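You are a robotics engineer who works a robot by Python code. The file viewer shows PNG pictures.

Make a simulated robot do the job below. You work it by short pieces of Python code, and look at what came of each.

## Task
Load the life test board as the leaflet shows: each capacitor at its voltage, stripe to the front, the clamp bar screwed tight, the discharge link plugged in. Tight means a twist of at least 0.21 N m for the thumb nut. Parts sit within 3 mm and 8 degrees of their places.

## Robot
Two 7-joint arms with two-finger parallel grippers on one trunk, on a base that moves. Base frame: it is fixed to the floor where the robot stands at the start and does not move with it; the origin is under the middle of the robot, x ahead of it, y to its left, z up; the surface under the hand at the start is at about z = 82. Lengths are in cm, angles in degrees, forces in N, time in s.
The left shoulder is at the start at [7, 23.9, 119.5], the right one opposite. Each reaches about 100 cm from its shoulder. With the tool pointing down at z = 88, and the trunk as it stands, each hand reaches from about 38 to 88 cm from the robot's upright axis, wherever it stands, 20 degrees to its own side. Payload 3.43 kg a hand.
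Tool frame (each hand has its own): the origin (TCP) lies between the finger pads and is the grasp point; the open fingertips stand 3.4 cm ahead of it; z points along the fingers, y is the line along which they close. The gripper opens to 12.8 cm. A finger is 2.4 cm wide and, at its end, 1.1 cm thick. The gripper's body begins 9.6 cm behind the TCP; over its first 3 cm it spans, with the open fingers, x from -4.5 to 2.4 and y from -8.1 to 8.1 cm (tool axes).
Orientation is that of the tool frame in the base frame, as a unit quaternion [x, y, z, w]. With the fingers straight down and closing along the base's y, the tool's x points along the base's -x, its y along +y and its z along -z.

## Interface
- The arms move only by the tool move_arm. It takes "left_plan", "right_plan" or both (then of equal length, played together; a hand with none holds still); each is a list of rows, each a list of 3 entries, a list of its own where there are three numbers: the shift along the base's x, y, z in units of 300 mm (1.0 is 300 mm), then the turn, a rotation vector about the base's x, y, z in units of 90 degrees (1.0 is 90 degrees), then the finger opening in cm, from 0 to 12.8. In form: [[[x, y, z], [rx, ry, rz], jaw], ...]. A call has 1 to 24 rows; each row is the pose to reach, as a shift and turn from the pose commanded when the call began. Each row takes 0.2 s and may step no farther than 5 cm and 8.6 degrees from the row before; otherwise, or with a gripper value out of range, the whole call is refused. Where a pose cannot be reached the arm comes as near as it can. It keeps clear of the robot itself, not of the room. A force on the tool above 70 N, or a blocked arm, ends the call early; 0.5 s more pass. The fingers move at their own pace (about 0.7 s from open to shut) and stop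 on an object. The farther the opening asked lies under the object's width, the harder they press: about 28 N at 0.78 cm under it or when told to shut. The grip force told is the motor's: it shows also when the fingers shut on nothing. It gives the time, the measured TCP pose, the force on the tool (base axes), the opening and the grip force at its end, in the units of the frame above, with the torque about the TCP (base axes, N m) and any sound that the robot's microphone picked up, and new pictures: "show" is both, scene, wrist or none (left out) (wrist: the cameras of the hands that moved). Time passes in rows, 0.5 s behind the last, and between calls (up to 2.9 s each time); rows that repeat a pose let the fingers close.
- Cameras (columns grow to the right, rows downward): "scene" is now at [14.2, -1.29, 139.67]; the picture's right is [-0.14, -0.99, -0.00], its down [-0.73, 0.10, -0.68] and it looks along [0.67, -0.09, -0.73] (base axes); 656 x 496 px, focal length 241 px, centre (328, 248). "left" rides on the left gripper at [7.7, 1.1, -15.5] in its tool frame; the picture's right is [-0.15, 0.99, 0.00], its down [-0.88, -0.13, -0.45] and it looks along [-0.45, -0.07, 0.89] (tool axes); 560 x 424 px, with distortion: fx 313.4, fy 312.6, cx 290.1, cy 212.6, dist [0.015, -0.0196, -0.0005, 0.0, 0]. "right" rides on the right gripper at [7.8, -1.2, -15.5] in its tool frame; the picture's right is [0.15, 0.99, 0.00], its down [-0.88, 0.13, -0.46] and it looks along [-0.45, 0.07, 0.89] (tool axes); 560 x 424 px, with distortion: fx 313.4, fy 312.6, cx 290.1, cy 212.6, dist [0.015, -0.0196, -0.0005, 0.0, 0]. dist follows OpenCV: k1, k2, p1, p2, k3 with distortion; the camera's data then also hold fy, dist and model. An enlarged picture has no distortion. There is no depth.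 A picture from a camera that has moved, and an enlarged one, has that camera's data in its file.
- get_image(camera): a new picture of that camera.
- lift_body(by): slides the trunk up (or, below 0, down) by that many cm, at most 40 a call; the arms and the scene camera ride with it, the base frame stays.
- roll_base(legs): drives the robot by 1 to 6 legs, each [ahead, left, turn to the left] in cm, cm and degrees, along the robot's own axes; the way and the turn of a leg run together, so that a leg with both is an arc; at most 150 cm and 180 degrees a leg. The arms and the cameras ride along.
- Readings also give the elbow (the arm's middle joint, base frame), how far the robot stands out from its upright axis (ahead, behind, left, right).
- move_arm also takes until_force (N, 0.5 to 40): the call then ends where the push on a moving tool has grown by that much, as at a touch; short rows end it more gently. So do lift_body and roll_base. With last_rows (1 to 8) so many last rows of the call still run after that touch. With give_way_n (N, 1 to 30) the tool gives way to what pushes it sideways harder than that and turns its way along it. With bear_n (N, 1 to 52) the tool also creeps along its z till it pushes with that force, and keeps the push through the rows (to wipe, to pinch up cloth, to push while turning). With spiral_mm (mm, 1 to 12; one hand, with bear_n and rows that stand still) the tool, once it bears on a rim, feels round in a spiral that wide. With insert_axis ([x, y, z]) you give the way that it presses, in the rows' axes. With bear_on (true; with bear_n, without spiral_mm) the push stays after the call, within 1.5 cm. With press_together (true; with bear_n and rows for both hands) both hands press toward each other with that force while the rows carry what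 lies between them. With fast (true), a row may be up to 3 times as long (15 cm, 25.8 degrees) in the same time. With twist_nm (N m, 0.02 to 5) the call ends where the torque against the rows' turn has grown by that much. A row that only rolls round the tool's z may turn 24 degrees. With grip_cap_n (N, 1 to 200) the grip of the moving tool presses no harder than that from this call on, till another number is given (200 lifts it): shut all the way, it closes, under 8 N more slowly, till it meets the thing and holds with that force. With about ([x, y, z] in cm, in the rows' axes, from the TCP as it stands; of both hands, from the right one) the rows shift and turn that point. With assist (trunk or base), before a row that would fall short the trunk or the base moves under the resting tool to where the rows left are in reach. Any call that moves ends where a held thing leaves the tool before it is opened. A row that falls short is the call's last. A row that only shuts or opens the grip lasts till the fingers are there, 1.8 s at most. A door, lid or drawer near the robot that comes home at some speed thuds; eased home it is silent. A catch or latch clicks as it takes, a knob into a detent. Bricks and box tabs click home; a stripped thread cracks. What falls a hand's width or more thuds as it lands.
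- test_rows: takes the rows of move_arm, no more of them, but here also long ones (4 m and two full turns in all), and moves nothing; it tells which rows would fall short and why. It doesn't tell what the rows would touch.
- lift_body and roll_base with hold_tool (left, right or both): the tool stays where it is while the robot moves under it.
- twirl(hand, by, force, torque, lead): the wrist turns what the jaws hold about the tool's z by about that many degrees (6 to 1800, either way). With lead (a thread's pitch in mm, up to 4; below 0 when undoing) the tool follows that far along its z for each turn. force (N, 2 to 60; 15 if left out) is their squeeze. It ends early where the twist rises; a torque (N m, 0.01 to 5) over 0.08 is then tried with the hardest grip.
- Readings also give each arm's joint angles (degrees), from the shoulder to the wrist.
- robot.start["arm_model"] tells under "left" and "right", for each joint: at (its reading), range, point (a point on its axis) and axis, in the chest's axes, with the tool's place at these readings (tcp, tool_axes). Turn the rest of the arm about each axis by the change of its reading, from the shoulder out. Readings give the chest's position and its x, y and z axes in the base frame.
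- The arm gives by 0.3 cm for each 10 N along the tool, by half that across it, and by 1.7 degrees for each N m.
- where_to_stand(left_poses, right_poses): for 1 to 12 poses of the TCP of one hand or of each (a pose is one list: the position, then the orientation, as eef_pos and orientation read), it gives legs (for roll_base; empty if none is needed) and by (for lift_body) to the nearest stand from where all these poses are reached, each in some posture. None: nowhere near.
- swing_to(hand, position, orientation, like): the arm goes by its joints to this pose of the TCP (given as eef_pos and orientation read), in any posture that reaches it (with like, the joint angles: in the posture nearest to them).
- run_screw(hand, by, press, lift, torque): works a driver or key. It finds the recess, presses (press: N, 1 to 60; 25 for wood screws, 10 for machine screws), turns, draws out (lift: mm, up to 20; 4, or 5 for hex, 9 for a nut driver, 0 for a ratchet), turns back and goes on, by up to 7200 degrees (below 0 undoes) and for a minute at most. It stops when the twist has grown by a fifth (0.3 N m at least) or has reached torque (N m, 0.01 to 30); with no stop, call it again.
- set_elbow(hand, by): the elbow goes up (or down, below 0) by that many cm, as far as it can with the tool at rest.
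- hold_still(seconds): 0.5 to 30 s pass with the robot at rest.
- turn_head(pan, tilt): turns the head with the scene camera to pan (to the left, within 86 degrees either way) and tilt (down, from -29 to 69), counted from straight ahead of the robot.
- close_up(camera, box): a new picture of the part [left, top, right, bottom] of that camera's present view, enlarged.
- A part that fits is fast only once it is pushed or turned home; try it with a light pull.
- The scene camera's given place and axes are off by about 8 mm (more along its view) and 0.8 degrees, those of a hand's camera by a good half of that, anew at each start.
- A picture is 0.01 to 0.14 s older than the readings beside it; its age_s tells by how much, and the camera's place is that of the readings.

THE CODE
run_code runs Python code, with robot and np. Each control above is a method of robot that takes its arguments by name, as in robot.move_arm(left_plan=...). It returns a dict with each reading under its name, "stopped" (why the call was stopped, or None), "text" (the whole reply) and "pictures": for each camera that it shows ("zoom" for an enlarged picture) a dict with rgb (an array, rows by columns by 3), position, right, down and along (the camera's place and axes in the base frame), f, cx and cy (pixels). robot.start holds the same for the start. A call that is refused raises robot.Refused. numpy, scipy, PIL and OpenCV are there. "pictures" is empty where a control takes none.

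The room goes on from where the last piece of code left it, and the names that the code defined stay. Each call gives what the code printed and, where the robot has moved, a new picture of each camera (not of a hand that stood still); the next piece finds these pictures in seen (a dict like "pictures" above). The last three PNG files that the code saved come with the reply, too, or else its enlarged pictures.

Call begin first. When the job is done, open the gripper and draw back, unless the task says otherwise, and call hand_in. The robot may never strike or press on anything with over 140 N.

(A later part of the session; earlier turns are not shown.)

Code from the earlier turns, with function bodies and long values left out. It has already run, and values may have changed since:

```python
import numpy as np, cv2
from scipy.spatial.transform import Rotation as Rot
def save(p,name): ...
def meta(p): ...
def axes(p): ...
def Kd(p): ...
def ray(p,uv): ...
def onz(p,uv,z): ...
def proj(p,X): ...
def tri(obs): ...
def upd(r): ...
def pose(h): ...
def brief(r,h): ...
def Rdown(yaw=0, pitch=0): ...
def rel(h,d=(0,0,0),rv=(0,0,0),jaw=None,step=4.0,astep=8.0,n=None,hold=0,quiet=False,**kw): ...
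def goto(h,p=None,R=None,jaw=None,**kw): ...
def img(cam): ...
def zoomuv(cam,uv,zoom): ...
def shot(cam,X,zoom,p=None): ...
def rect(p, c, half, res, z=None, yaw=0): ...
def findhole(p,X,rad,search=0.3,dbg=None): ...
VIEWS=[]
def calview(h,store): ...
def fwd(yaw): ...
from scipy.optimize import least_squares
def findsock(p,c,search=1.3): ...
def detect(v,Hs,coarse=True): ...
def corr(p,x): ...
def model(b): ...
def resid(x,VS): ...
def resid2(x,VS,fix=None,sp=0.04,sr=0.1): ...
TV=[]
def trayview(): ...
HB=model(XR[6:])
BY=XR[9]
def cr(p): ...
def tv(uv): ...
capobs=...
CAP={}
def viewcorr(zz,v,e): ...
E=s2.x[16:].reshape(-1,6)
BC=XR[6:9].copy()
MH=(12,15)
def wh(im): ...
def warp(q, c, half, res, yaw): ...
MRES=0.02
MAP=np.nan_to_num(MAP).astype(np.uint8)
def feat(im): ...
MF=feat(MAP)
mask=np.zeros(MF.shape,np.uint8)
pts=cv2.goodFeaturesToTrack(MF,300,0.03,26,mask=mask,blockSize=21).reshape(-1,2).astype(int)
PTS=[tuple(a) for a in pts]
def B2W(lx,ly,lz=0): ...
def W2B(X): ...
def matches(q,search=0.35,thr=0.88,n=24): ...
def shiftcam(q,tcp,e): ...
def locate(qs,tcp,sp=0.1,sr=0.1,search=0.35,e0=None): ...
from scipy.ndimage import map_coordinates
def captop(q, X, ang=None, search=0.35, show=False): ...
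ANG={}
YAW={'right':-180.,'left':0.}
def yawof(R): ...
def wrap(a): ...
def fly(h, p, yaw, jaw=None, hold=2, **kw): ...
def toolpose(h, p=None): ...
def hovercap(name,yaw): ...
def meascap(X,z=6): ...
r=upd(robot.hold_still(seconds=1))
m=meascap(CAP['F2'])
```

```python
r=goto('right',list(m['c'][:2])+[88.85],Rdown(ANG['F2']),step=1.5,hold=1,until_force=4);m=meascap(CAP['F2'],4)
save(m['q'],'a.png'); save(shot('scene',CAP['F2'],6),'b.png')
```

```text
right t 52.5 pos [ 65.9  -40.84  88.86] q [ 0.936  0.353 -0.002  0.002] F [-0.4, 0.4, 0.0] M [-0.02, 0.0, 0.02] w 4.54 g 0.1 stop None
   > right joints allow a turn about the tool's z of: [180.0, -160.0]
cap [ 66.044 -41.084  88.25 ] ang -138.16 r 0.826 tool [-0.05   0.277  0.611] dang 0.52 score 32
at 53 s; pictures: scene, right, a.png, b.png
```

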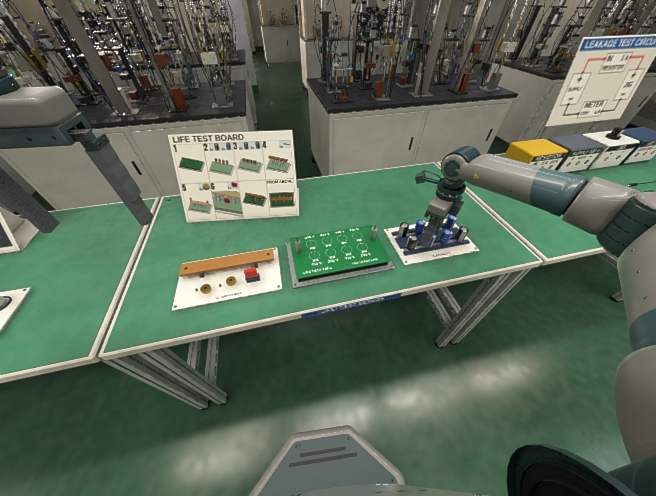

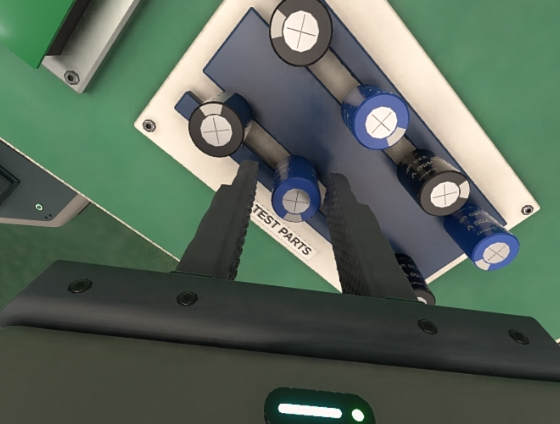

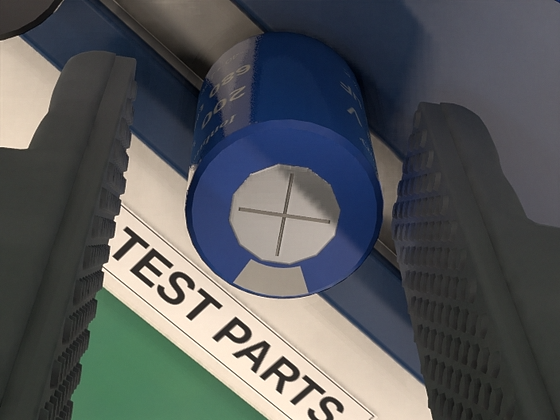

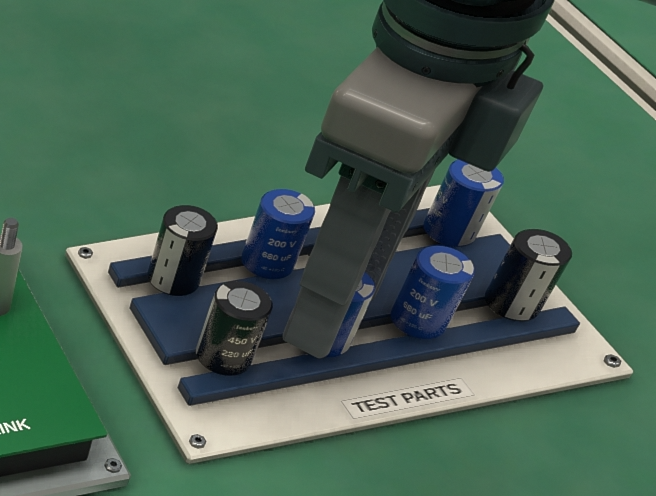

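```python
for i in range(3):
    tcp,Rt=pose('right'); d=m['c']-tcp; d[2]=0
    if np.linalg.norm(d)<0.05: break
    print('cmd',d)
    r=rel('right',d,hold=1,quiet=True); print('got',pose('right')[0]-tcp,r['right_orientation'],r['right_joint angles'],r['chest position']); m=meascap(CAP['F2'],6)
save(m['q'],'a.png')
```

```text
cmd [ 0.144 -0.244  0.   ]
got [ 0.3  -0.4  -0.01] [0.936, 0.353, -0.002, 0.002] [79.7, 52.0, -86.6, 83.3, -95.9, 84.6, -10.0] [0.57, -0.08, 121.24]
cap [ 66.027 -41.099  88.25 ] ang -137.81 r 0.8256 tool [-0.033 -0.222  0.6  ] dang 0.87 score 28
cmd [-0.173  0.141  0.   ]
got [-0.31  0.12  0.02] [0.936, 0.353, -0.002, 0.002] [79.7, 52.2, -86.6, 83.8, -96.0, 84.6, -9.7] [0.56, -0.08, 121.24]
cap [ 66.077 -41.015  88.25 ] ang -137.83 r 0.8248 tool [0.213 0.043 0.619] dang 0.84 score 27
cmd [0.187 0.105 0.   ]
got [ 0.29  0.03 -0.05] [0.936, 0.353, -0.003, 0.001] [79.7, 51.9, -86.6, 83.3, -96.0, 84.7, -9.9] [0.58, -0.07, 121.24]
cap [ 66.087 -41.019  88.25 ] ang -137.91 r 0.826 tool [-0.02  -0.114  0.57 ] dang 0.76 score 31
at 54 s; pictures: scene, a.png
```

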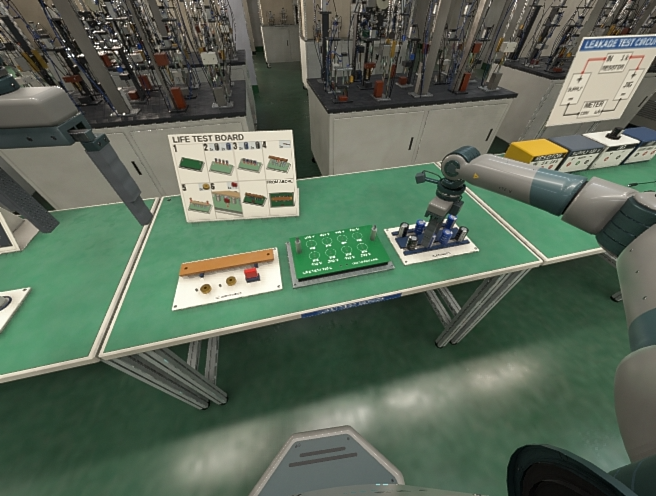

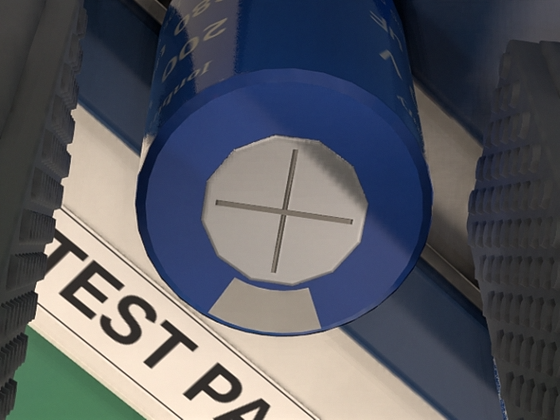

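```python
def visTCP():
    p=img('right');q=cr(shot('right',CAP['F2'],6,cr(p)));m=captop(q,CAP['F2']);tcp,Rt=pose('right')
    return tcp-m['c']
acc=np.zeros(3)
print(visTCP(),pose('right')[0])
for d,hold in [((0,0,0),1),((0,0,0),5),((0,0,0),1),((0.05,0,0),1),((0,0,0),1),((0.05,0,0),1),((-0.05,0,0),1),((-0.05,0,0),1),((-0.05,0,0),5),((0,0.05,0),1),((0,0.05,0),1),((0,-0.05,0),1),((0,0,0),5)]:
    r=rel('right',d,hold=hold,quiet=True);acc+=d
    print(r['time_s'],acc,'vis',visTCP(),'read',pose('right')[0],r['right_orientation'])
save(seen['scene'],'a.png')
```

```text
[ 0.093 -0.07   0.57 ] [ 66.18 -41.09  88.82]
54.8 [0. 0. 0.] vis [ 0.115 -0.052  0.58 ] read [ 66.19 -41.08  88.83] [0.936, 0.353, -0.002, 0.002]
56.1 [0. 0. 0.] vis [ 0.112 -0.048  0.58 ] read [ 66.18 -41.08  88.83] [0.936, 0.353, -0.002, 0.002]
56.6 [0. 0. 0.] vis [ 0.112 -0.047  0.58 ] read [ 66.18 -41.08  88.83] [0.936, 0.353, -0.002, 0.002]
57.2 [0.05 0.   0.  ] vis [0.159 0.117 0.65 ] read [ 66.37 -41.05  88.9 ] [0.936, 0.353, -0.002, 0.002]
57.7 [0.05 0.   0.  ] vis [0.179 0.121 0.65 ] read [ 66.38 -41.04  88.9 ] [0.936, 0.353, -0.002, 0.002]
58.2 [0.1 0.  0. ] vis [0.177 0.11  0.65 ] read [ 66.38 -41.05  88.9 ] [0.936, 0.353, -0.002, 0.002]
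58.7 [0.05 0.   0.  ] vis [0.188 0.121 0.65 ] read [ 66.38 -41.05  88.9 ] [0.936, 0.353, -0.002, 0.002]
59.4 [0. 0. 0.] vis [0.134 0.013 0.45 ] read [ 66.15 -41.07  88.7 ] [0.936, 0.353, -0.002, 0.002]
60.6 [-0.05  0.    0.  ] vis [0.104 0.004 0.44 ] read [ 66.14 -41.07  88.69] [0.936, 0.353, -0.002, 0.002]
61.1 [-0.05  0.05  0.  ] vis [0.104 0.006 0.44 ] read [ 66.14 -41.07  88.69] [0.936, 0.353, -0.002, 0.002]
61.6 [-0.05  0.1   0.  ] vis [0.106 0.01  0.44 ] read [ 66.14 -41.06  88.69] [0.936, 0.353, -0.002, 0.002]
62.1 [-0.05  0.05  0.  ] vis [0.235 0.245 0.62 ] read [ 66.22 -40.93  88.87] [0.936, 0.353, -0.002, 0.002]
63.4 [-0.05  0.05  0.  ] vis [0.235 0.226 0.61 ] read [ 66.22 -40.95  88.86] [0.936, 0.353, -0.002, 0.002]
at 63 s; pictures: scene, a.png
```

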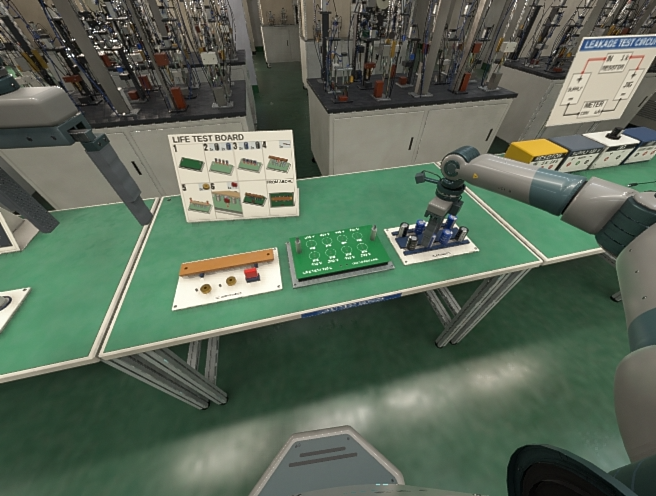

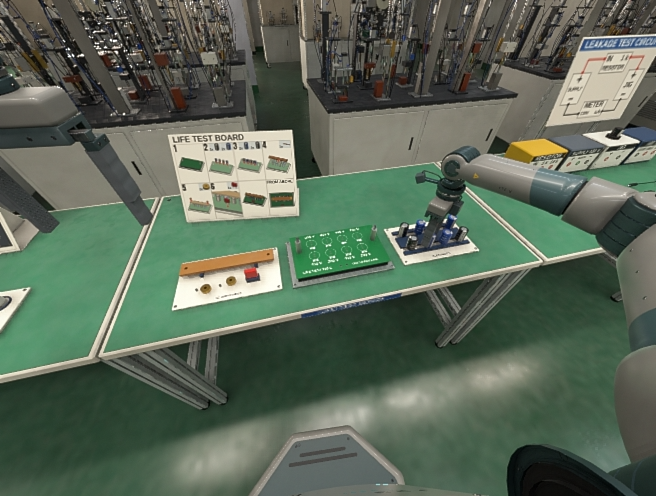

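```python
def centre(name,tol=(0.15,0.09),n=5):
    for i in range(n):
        m=meascap(CAP[name],6); tcp,Rt=pose('right')
        if abs(m['tool'][0])<tol[0] and abs(m['tool'][1])<tol[1]: break
        d=m['c']-tcp; d[2]=0
        rel('right',d*0.7,hold=1,quiet=True)
    return m
m=centre('F2')
r=rel('right',jaw=0,hold=1)
m=meascap(CAP['F2'],6); save(m['q'],'a.png')
r=rel('right',(0,0,3),step=0.75,hold=1)
tcp,Rt=pose('right'); mh=meascap(tcp+Rt.apply(m['tool']),5); save(mh['q'],'b.png')
```

```text
cap [ 65.985 -41.177  88.25 ] ang -137.81 r 0.8282 tool [-0.323  0.014  0.612] dang 0.86 score 30
cap [ 66.067 -41.023  88.25 ] ang -137.71 r 0.8241 tool [ 0.097 -0.1    0.529] dang 0.97 score 26
cap [ 66.036 -41.044  88.25 ] ang -137.81 r 0.8266 tool [0.088 0.079 0.6  ] dang 0.86 score 27
right t 65.5 pos [ 65.94 -41.02  88.86] q [ 0.935  0.354 -0.003  0.001] F [0.0, 0.9, 0.9] M [0.02, 0.0, -0.03] w 2.85 g 27.8 stop None
   > right joints allow a turn about the tool's z of: [180.0, -160.0]
cap [ 66.045 -40.966  88.25 ] ang -137.8 r 0.8225 tool [0.118 0.03  0.609] dang 0.72 score 18
right t 66.9 pos [ 66.01 -41.05  91.78] q [ 0.935  0.354 -0.003  0.001] F [-0.2, 0.5, 0.1] M [-0.02, -0.01, 0.01] w 2.85 g 28.5 stop None
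   > right joints allow a turn about the tool's z of: [180.0, -160.0]
cap [ 66.02  -41.048  91.17 ] ang -137.94 r 0.8261 tool [0.013 0.005 0.61 ] dang 0.59 score 19
at 67 s; pictures: scene, right, a.png, b.png
```

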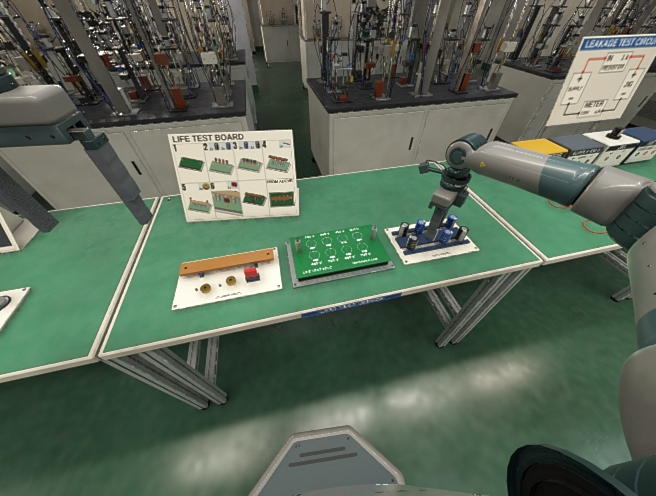

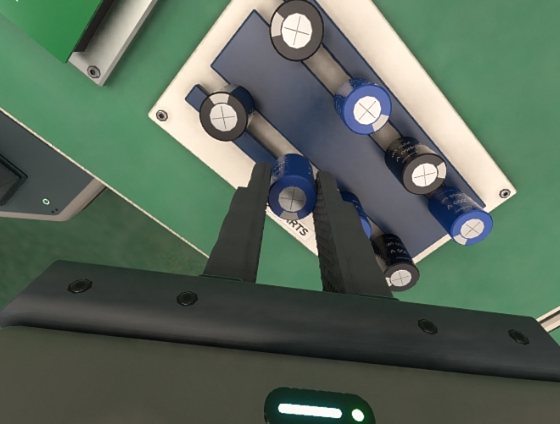

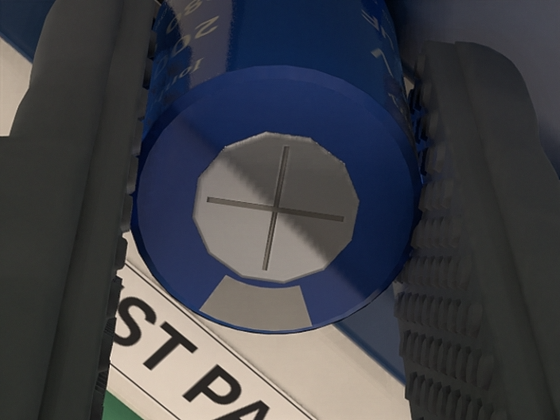

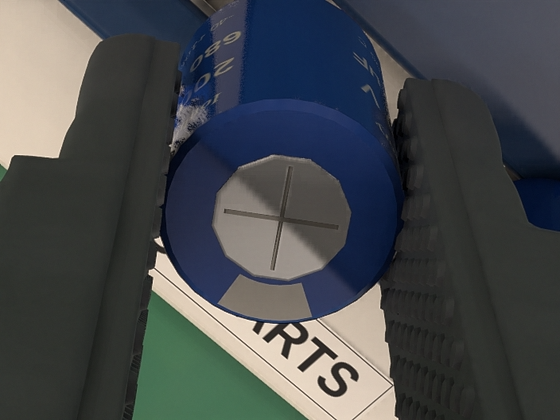

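```python
r=rel('right',(0,0,10),step=2.5,quiet=True)
r=fly('right',(62,-25,108),-90)
r=goto('right',(58,-18,110),Rdown(-90,56),hold=2,astep=6)
tcp,Rt=pose('right');zz=shot('scene',tcp+Rt.apply([0,0,3.5]),8);
im=cv2.resize(zz['rgb'],None,fx=2,fy=2,interpolation=cv2.INTER_CUBIC)
save(im,'a.png');print(meta(zz))
for pt in [(0,0,0.6),(0,0,4.6),(1,0,4.6),(0,0,5.6)]: print(pt,2*proj(zz,tcp+Rt.apply(pt)))
print(Rt.inv().apply(zz['position']-tcp))
```

```text
right t 70.2 pos [ 61.84 -24.98 108.28] q [ 0.708  0.706  0.003 -0.002] F [0.6, 0.3, -0.3] M [-0.01, 0.0, 0.0] w 2.85 g 27.4 stop None
   > right joints allow a turn about the tool's z of: [200.0, -130.0]
right t 72.9 pos [ 58.09 -18.14 109.89] q [ 0.626  0.625  0.332 -0.328] F [-0.4, 0.1, 0.7] M [0.0, -0.03, 0.01] w 2.85 g 27.5 stop None
   > right joints allow a turn about the tool's z of: [270.0, -130.0]
{'position': array([ 14.12,  -1.19, 141.95]), 'right': array([-0.137, -0.991,  0.001]), 'down': array([-0.728,  0.1  , -0.679]), 'along': array([ 0.672, -0.093, -0.735]), 'f': 1928.5, 'cx': 56.0, 'cy': 608.0, 'age_s': 0.07}
(0, 0, 0.6) [834.341 396.755]
(0, 0, 4.6) [592.253 543.229]
(1, 0, 4.6) [559.193 500.372]
(0, 0, 5.6) [533.557 578.743]
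[ 36.093 -43.896  -4.357]
at 73 s; pictures: scene, right, a.png
```

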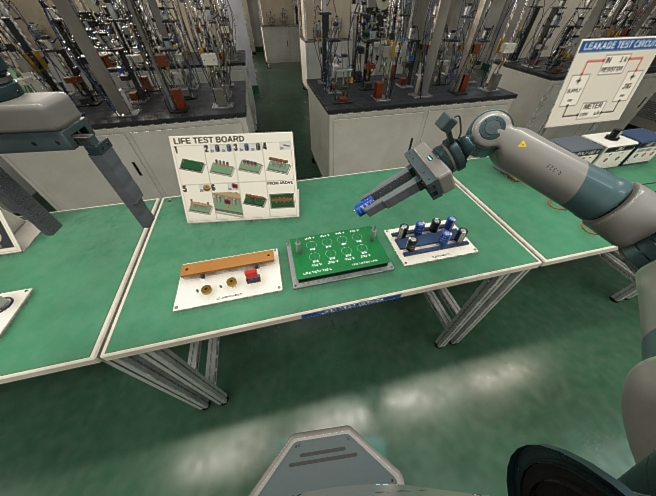

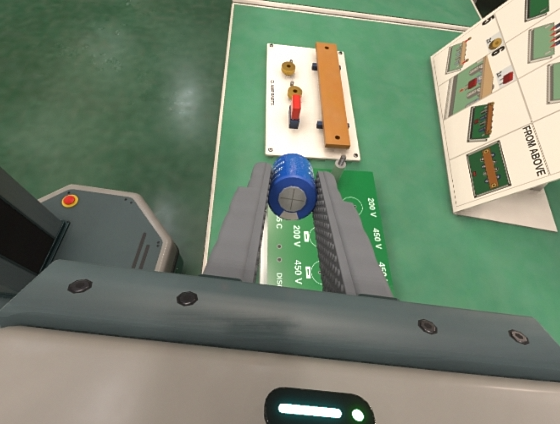

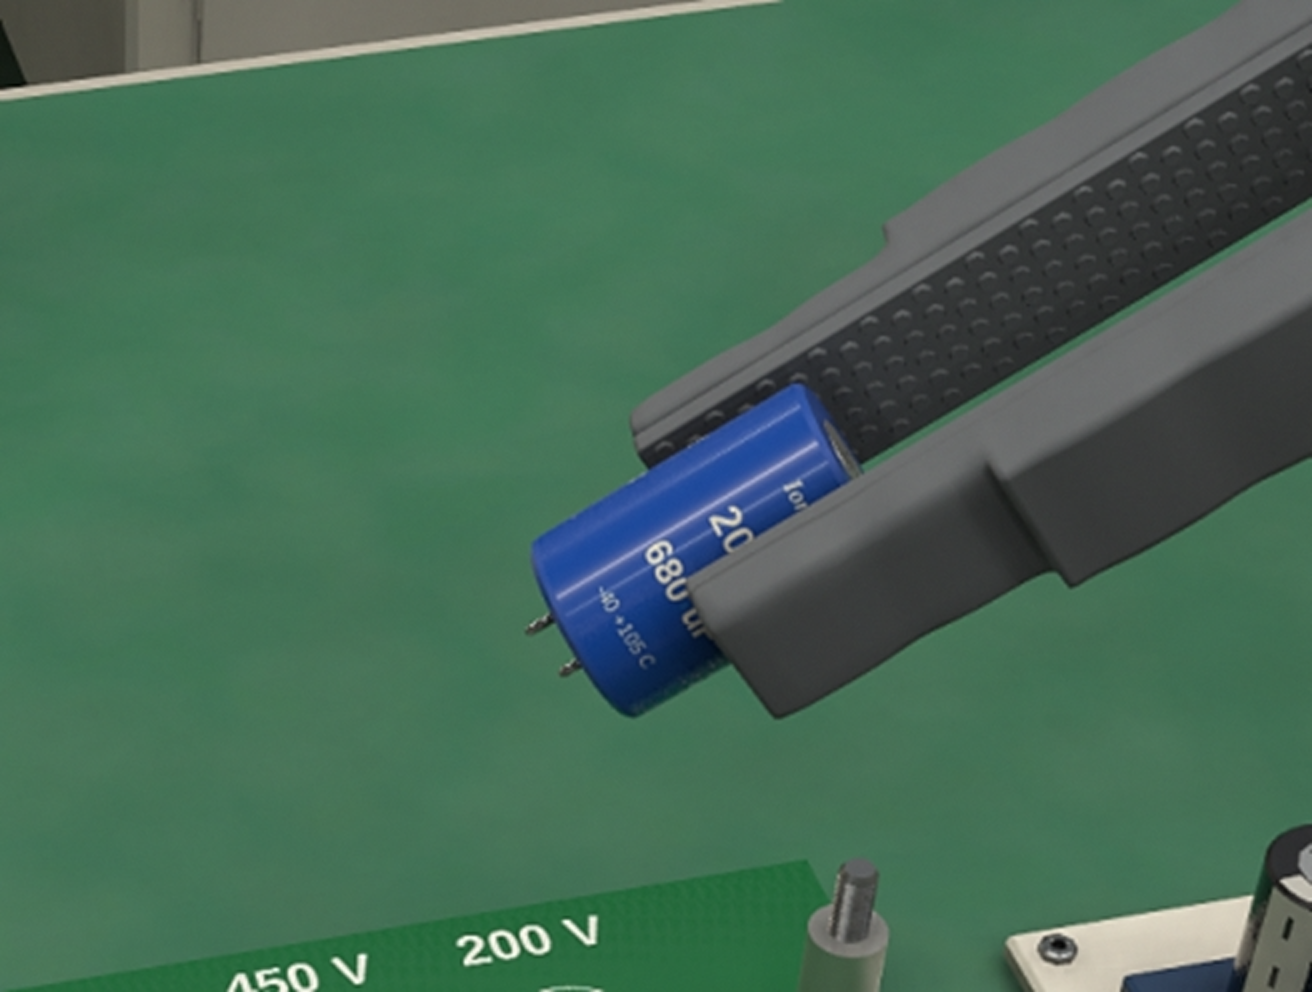

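```python
SOCK=[(HB[2*k]+HB[2*k+1])/2 for k in range(8)]
def boardfix(h='right',ctr=None,C=cr):
    p=img(h);tcp,Rt=pose(h)
    qs=[C(zoomuv(h,uv,3)) for uv in [(290,70),(130,75),(450,75),(120,190),(460,200),(290,200)]]
    e,n,med=locate(qs,tcp)
    return e,n,med,p
def pinerr(k,tz,show=True):
    e,n,med,p=boardfix();tcp,Rt=pose('right')
    X=tcp+Rt.apply([0,0,tz]);q=cr(shot('right',X+[0,0,-1.5],4.5,cr(p)));m=captop(q,X)
    loc=Rt.inv().apply(m['c']-tcp);Re=Rot.from_rotvec(np.radians(e[3:]));R2=Re*Rt;t2=tcp+e[:3]
    tip=t2+R2.apply(loc+[0,0,5.15]);err=tip-SOCK[k];ae=wrap(m['ang']+e[5]-BY-180)
    print('fix',e,n,round(med,4),'| top in tool',loc,'r',round(m['r'],4),'| tip err',err,'yaw err',round(ae,2),'tilt',np.degrees(R2.apply([0,0,1])[:2]))
    q2=shiftcam(q,tcp,e);im=cv2.resize(q['rgb'],None,fx=2,fy=2,interpolation=cv2.INTER_CUBIC)
    th=np.linspace(0,2*np.pi,40)
    for dz,col in((4.5,(255,0,0)),):
        for u in proj(q2,t2+R2.apply(loc+np.stack([1.5*np.cos(th),1.5*np.sin(th),0*th+dz],1))): cv2.circle(im,(int(u[0]*2+.5),int(u[1]*2+.5)),1,col,-1)
    return dict(err=err,ae=ae,im=im,R=R2,tcp=t2,loc=loc,e=e)
r=goto('right',(62,-14,104),Rdown(-90),hold=0,astep=6,quiet=True)
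r=fly('right',list(SOCK[7][:2])+[98],-174.4)
r=fly('right',list(SOCK[7][:2])+[92.3],-174.4,step=1.5,until_force=3)
o=pinerr(7,0.61);save(o['im'],'a.png')
```

```text
right t 79.5 pos [69.38 -2.94 97.77] q [0.999 0.049 0.    0.001] F [-0.5, -0.1, -0.8] M [0.0, -0.01, 0.02] w 2.85 g 28.2 stop None
   > right joints allow a turn about the tool's z of: [120.0, -220.0]
right t 82.3 pos [69.52 -2.51 92.32] q [0.999 0.049 0.001 0.001] F [0.0, -0.3, -0.5] M [0.02, 0.0, -0.02] w 2.85 g 27.5 stop None
   > right joints allow a turn about the tool's z of: [120.0, -220.0]
fix [ 0.004  0.023  0.027 -0.005 -0.024  0.028] 51 0.0019 | top in tool [ 0.062 -0.006  0.61 ] r 0.8258 | tip err [0.125 0.177 0.813] yaw err -0.53 tilt [ 0.144 -0.113]
at 82 s; pictures: scene, right, a.png
```

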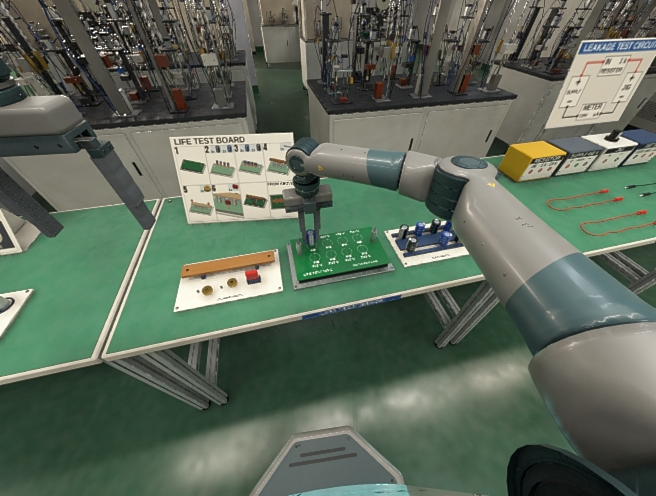

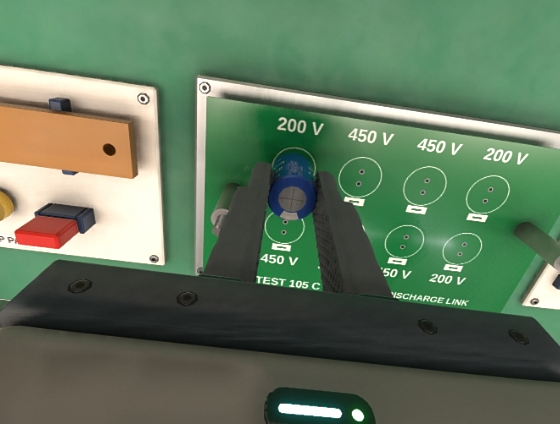

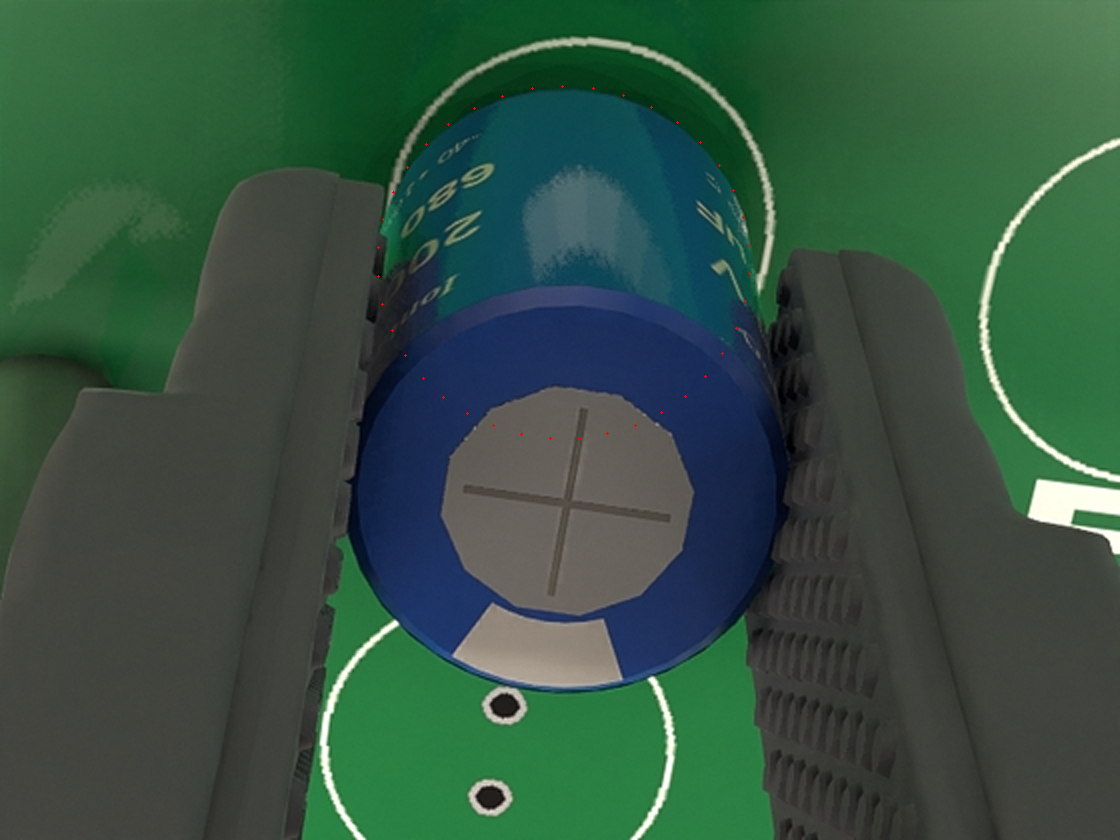

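```python
def align(k,tz,o,zt=0.25,tol=0.06,n=6):
    for i in range(n):
        e=o['err']
        if np.linalg.norm(e[:2])<tol and e[2]<zt+0.2 and abs(o['ae'])<1: break
        rv=(Rdown(yawof(o['R'])-o['ae'])*o['R'].inv()).as_rotvec(degrees=True)
        if np.linalg.norm(rv)<0.4: rv*=0
        d=np.array([-e[0]*0.75,-e[1]*0.75,(zt-e[2])*0.8])
        r=rel('right',d,rv,hold=1,quiet=True,until_force=3,about=list(o['R'].apply([0,0,5.7])))
        print('cmd',d,rv,'F',r['right_ft_force'],r['stopped'])
        o=pinerr(k,tz)
    return o
o=align(7,0.61,o);save(o['im'],'a.png')
```

```text
cmd [-0.094 -0.133 -0.45 ] [0.113 0.144 0.527] F [-0.3, -0.6, -0.9] None
fix [ 0.078  0.014 -0.058  0.014 -0.092  0.027] 50 0.0021 | top in tool [ 0.054 -0.048  0.61 ] r 0.8324 | tip err [ 0.038 -0.002  0.297] yaw err 0.03 tilt [0.067 0.472]
at 83 s; pictures: scene, right, a.png
```

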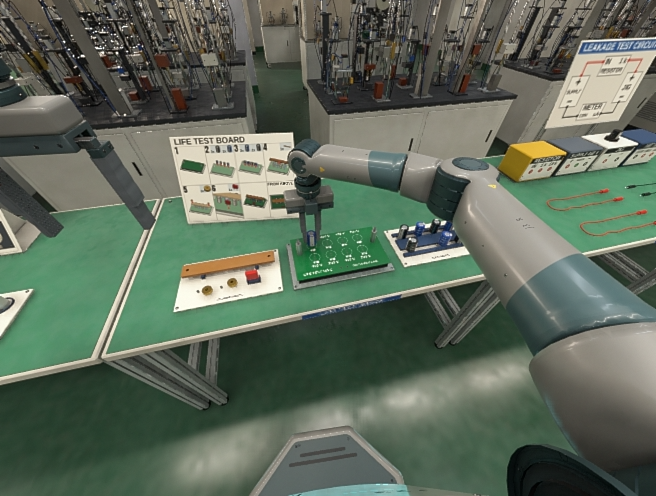

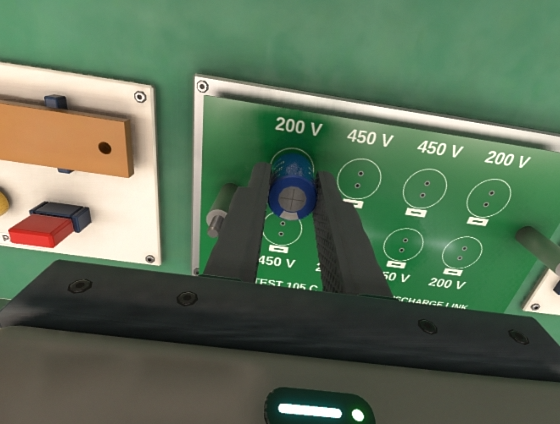

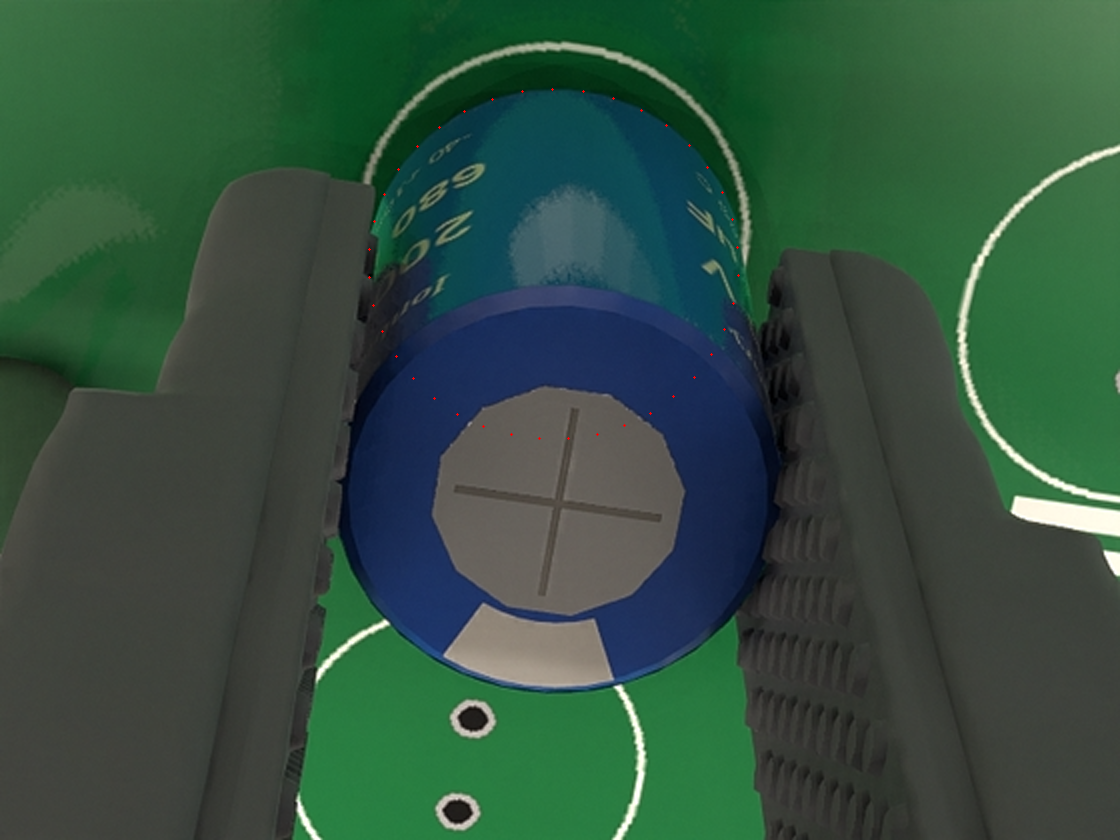

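```python
D=np.array([v['pose'][1].inv().apply(v['p']['position']-v['pose'][0]) for v in VIEWS+TV])
RR=Rot.concatenate([v['pose'][1].inv()*Rot.from_matrix(axes(v['p'])) for v in VIEWS+TV]);RM=RR.mean()
print(D.mean(0),D.std(0),(RM.inv()*RR).as_rotvec(degrees=True).std(0))
print(np.array([v['pose'][1].apply(d-D.mean(0)) for v,d in zip(VIEWS,D)]))
print(E[:,:3])
```

```text
[  7.832  -1.132 -15.592] [0.089 0.119 0.082] [0.074 0.076 0.079]
[[-0.119  0.022 -0.088]
 [ 0.113  0.    -0.076]
 [-0.141  0.113 -0.007]
 [-0.094  0.052  0.   ]
 [-0.164  0.123 -0.022]
 [-0.019  0.173 -0.17 ]
 [ 0.02   0.209  0.184]
 [ 0.094  0.138  0.012]
 [-0.18   0.044 -0.096]
 [ 0.011  0.031 -0.007]
 [ 0.139 -0.063  0.061]
 [ 0.052 -0.122 -0.079]
 [ 0.129  0.06   0.048]
 [ 0.017  0.089 -0.056]
 [-0.038  0.017  0.07 ]
 [ 0.109  0.026  0.09 ]
 [-0.041  0.285 -0.082]
 [-0.016  0.144  0.048]
 [ 0.12   0.031  0.055]]
[[ 0.028  0.06  -0.022]
 [ 0.004  0.019  0.03 ]
 [ 0.048 -0.048  0.073]
 [ 0.046 -0.036 -0.035]
 [-0.001  0.106  0.028]
 [ 0.025  0.019  0.013]
 [-0.058 -0.077 -0.051]
 [-0.077 -0.121 -0.008]
 [ 0.034  0.06   0.074]
 [ 0.049 -0.016  0.024]
 [-0.029  0.004 -0.079]
 [-0.099  0.097  0.043]
 [-0.045 -0.011  0.048]
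 [-0.04   0.018 -0.011]
 [ 0.064  0.088 -0.003]
 [-0.039  0.02  -0.114]
 [ 0.052 -0.157  0.037]
 [ 0.059 -0.059 -0.021]
 [-0.049 -0.013 -0.056]]
at 83 s; pictures: none, as the robot has not moved
```

```python
MOUNT={'right':(np.array([7.82,-1.16,-15.55]),RM)}
def campose(h,p):
    Rt=Rot.from_matrix(axes(p))*MOUNT[h][1].inv(); return np.array(p['position'])-Rt.apply(MOUNT[h][0]),Rt
def boardfix(h='right',C=cr,search=0.35):
    p=img(h);tcp,Rt=campose(h,p)
    qs=[C(zoomuv(h,uv,3)) for uv in [(290,70),(130,75),(450,75),(120,190),(460,200),(290,200)]]
    e,n,med=locate(qs,tcp,sp=0.07,sr=0.07,search=search)
    return e,n,med,p
def pinerr(k,tz,show=True):
    e,n,med,p=boardfix();tcp,Rt=campose('right',p)
    X=tcp+Rt.apply([0,0,tz]);q=cr(shot('right',X+[0,0,-1.5],4.5,cr(p)));m=captop(q,X)
    loc=Rt.inv().apply(m['c']-tcp);Re=Rot.from_rotvec(np.radians(e[3:]));R2=Re*Rt;t2=tcp+e[:3]
    tip=t2+R2.apply(loc+[0,0,5.15]);err=tip-SOCK[k];ae=wrap(m['ang']+e[5]-BY-180)
    print('fix n',n,round(med,4),'tcp',t2,'| top in tool',loc,'r',round(m['r'],4),'| tip err',err,'yaw err',round(ae,2),'tilt',np.degrees(R2.apply([0,0,1])[:2]))
    q2=shiftcam(q,tcp,e);im=cv2.resize(q['rgb'],None,fx=2,fy=2,interpolation=cv2.INTER_CUBIC)
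    th=np.linspace(0,2*np.pi,40)
    for u in proj(q2,t2+R2.apply(loc+np.stack([1.5*np.cos(th),1.5*np.sin(th),0*th+4.5],1))): cv2.circle(im,(int(u[0]*2+.5),int(u[1]*2+.5)),1,(255,0,0),-1)
    return dict(err=err,ae=ae,im=im,R=R2,tcp=t2,loc=loc,e=e)
def meascap(X,z=6):
    p=img('right');q=cr(shot('right',X,z,cr(p)));m=captop(q,X,show=True);tcp,Rt=campose('right',p)
    m['tool']=Rt.inv().apply(m['c']-tcp);m['dang']=wrap(m['ang']-yawof(Rt));m['q']=q;m['tcp']=tcp;m['R']=Rt
    print('cap',m['c'],'ang',round(m['ang'],2),'r',round(m['r'],4),'tool',m['tool'],'dang',round(m['dang'],2),'score',round(m['score']))
    return m
o=pinerr(7,0.61)
for d in [(0,0,0.3),(0,0,-0.3),(0.05,0,0),(0,0.05,0),(-0.05,-0.05,0)]:
    rel('right',d,hold=1,quiet=True);print(d);o=pinerr(7,0.61)
save(o['im'],'a.png')
```

```text
fix n 50 0.0023 tcp [69.471 -2.712 91.974] | top in tool [ 0.103 -0.006  0.61 ] r 0.8254 | tip err [0.1   0.011 0.44 ] yaw err 0.05 tilt [0.039 0.426]
(0, 0, 0.3)
fix n 51 0.0027 tcp [69.461 -2.769 92.237] | top in tool [ 0.103 -0.005  0.61 ] r 0.8255 | tip err [ 0.093 -0.048  0.702] yaw err -0.03 tilt [0.053 0.415]
(0, 0, -0.3)
fix n 52 0.002 tcp [69.381 -2.707 91.96 ] | top in tool [ 0.102 -0.006  0.61 ] r 0.8253 | tip err [0.012 0.014 0.425] yaw err -0.03 tilt [0.054 0.409]
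(0.05, 0, 0)
fix n 47 0.0024 tcp [69.427 -2.781 91.92 ] | top in tool [ 0.102 -0.008  0.61 ] r 0.8251 | tip err [ 0.06  -0.058  0.385] yaw err -0.13 tilt [0.076 0.406]
(0, 0.05, 0)
fix n 48 0.0024 tcp [69.456 -2.818 91.905] | top in tool [ 0.103 -0.008  0.61 ] r 0.825 | tip err [ 0.091 -0.095  0.37 ] yaw err -0.09 tilt [0.091 0.416]
(-0.05, -0.05, 0)
fix n 51 0.0024 tcp [69.377 -2.792 91.905] | top in tool [ 0.102 -0.007  0.61 ] r 0.825 | tip err [ 0.013 -0.067  0.37 ] yaw err -0.12 tilt [0.1   0.425]
at 86 s; pictures: scene, a.png
```

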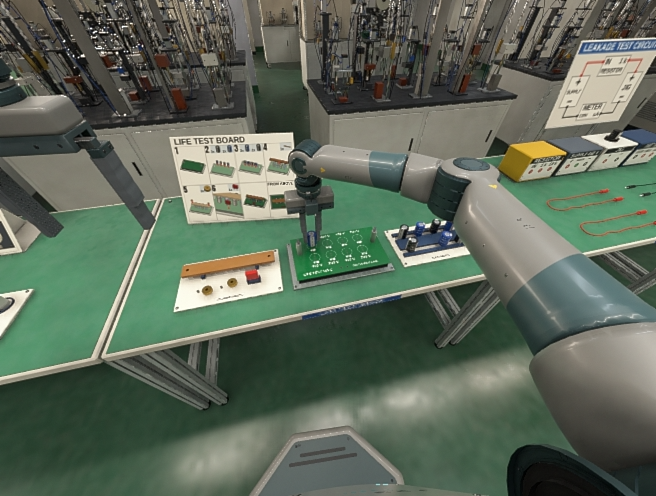

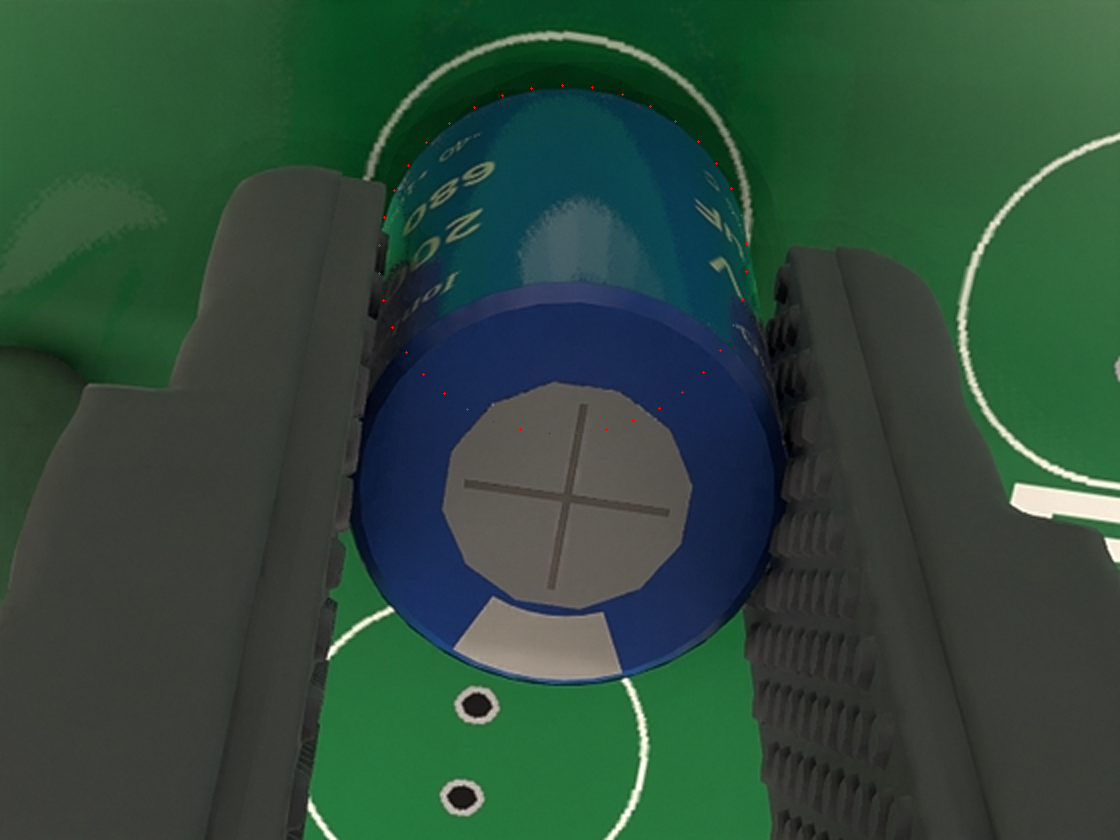

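```python
r=rel('right',(-0.01,0.07,-0.2),hold=1,quiet=True,until_force=3);o=pinerr(7,0.61)
r=rel('right',(-o['err'][0]*0.5,-o['err'][1]*0.5,-1.0),n=10,hold=1,until_force=5);o=pinerr(7,0.61)
save(o['im'],'a.png');save(shot('scene',SOCK[7]+[0,0,2],8),'b.png')
```

```text
fix n 48 0.0021 tcp [69.37  -2.721 91.792] | top in tool [ 0.103 -0.007  0.61 ] r 0.8255 | tip err [0.001 0.003 0.258] yaw err -0.03 tilt [0.059 0.43 ]
right t 88.2 pos [69.32 -2.67 91.43] q [ 0.999  0.052  0.    -0.003] F [0.1, -0.5, -0.3] M [-0.06, -0.02, 0.02] w 2.85 g 28.1 stop stopped in row 6 (right hand): the force on the tool changed by as much as was asked; the commanded pose now lies on the row's line, as far along as the tool got
   > right joints allow a turn about the tool's z of: [120.0, -220.0]
   > stopped in row 6 (right hand): the force on the tool changed by as much as was asked; the commanded pose now lies on the row's line, as far along as the tool got
fix n 47 0.0023 tcp [69.398 -2.709 91.522] | top in tool [ 0.102 -0.007  0.61 ] r 0.8254 | tip err [ 0.031  0.004 -0.013] yaw err 0.03 tilt [0.065 0.319]
at 88 s; pictures: scene, right, a.png, b.png
```

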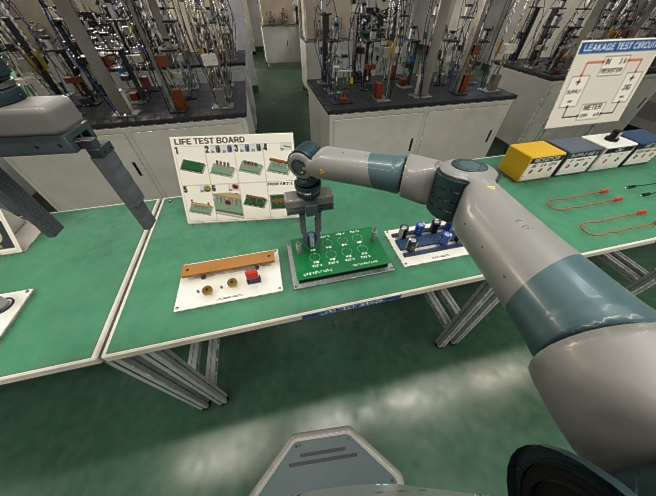

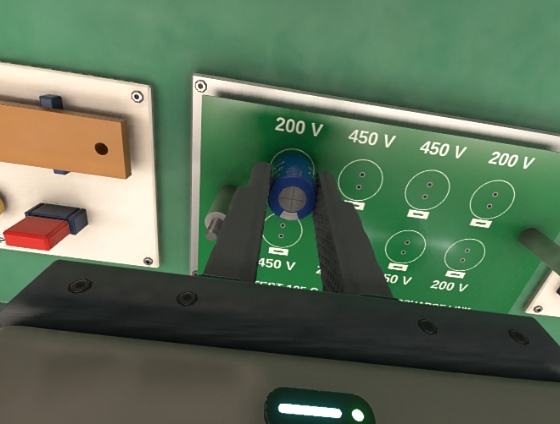

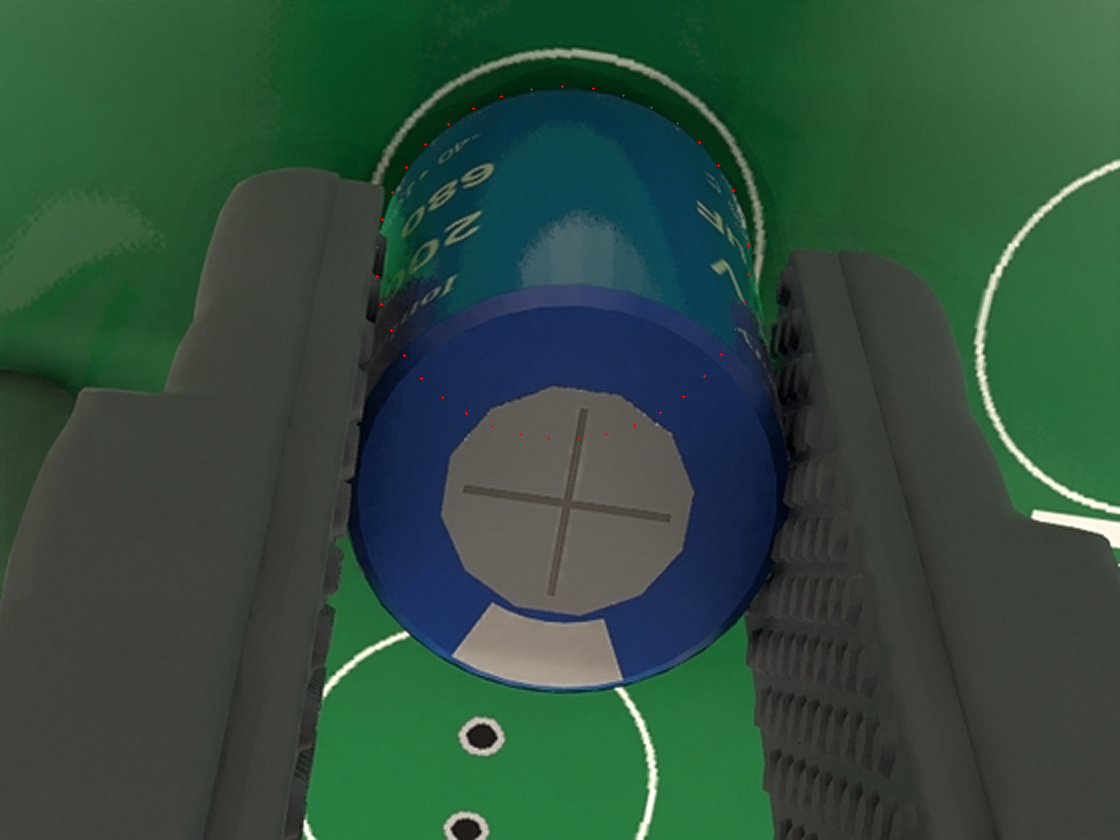

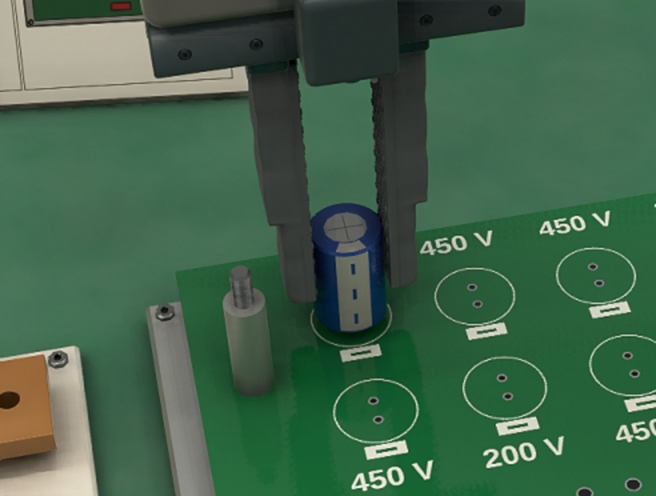

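```python
r=rel('right',n=3,bear_n=18,spiral_mm=3)
o=pinerr(7,0.61)
save(o['im'],'a.png');save(shot('scene',SOCK[7]+[0,0,2],8),'b.png')
```

```text
right t 101.0 pos [69.51 -2.75 90.91] q [ 0.999  0.053 -0.006  0.001] F [-1.7, 0.8, -0.4] M [0.03, 0.18, 0.02] w 2.85 g 28.3 stop stopped in row 3 (right hand): it sank and bears again, or is held from two sides; the commanded pose is now the measured one
   > right joints allow a turn about the tool's z of: [120.0, -220.0]
   > the right tool went since the first touch: [0.07, 0.03, -0.51]
   > heard: snap
   > stopped in row 3 (right hand): it sank and bears again, or is held from two sides; the commanded pose is now the measured one
fix n 46 0.0028 tcp [69.418 -2.688 90.963] | top in tool [ 0.099 -0.006  0.609] r 0.8265 | tip err [-0.022 -0.005 -0.571] yaw err 0.11 tilt [-0.616  0.028]
at 101 s; pictures: scene, right, a.png, b.png
```

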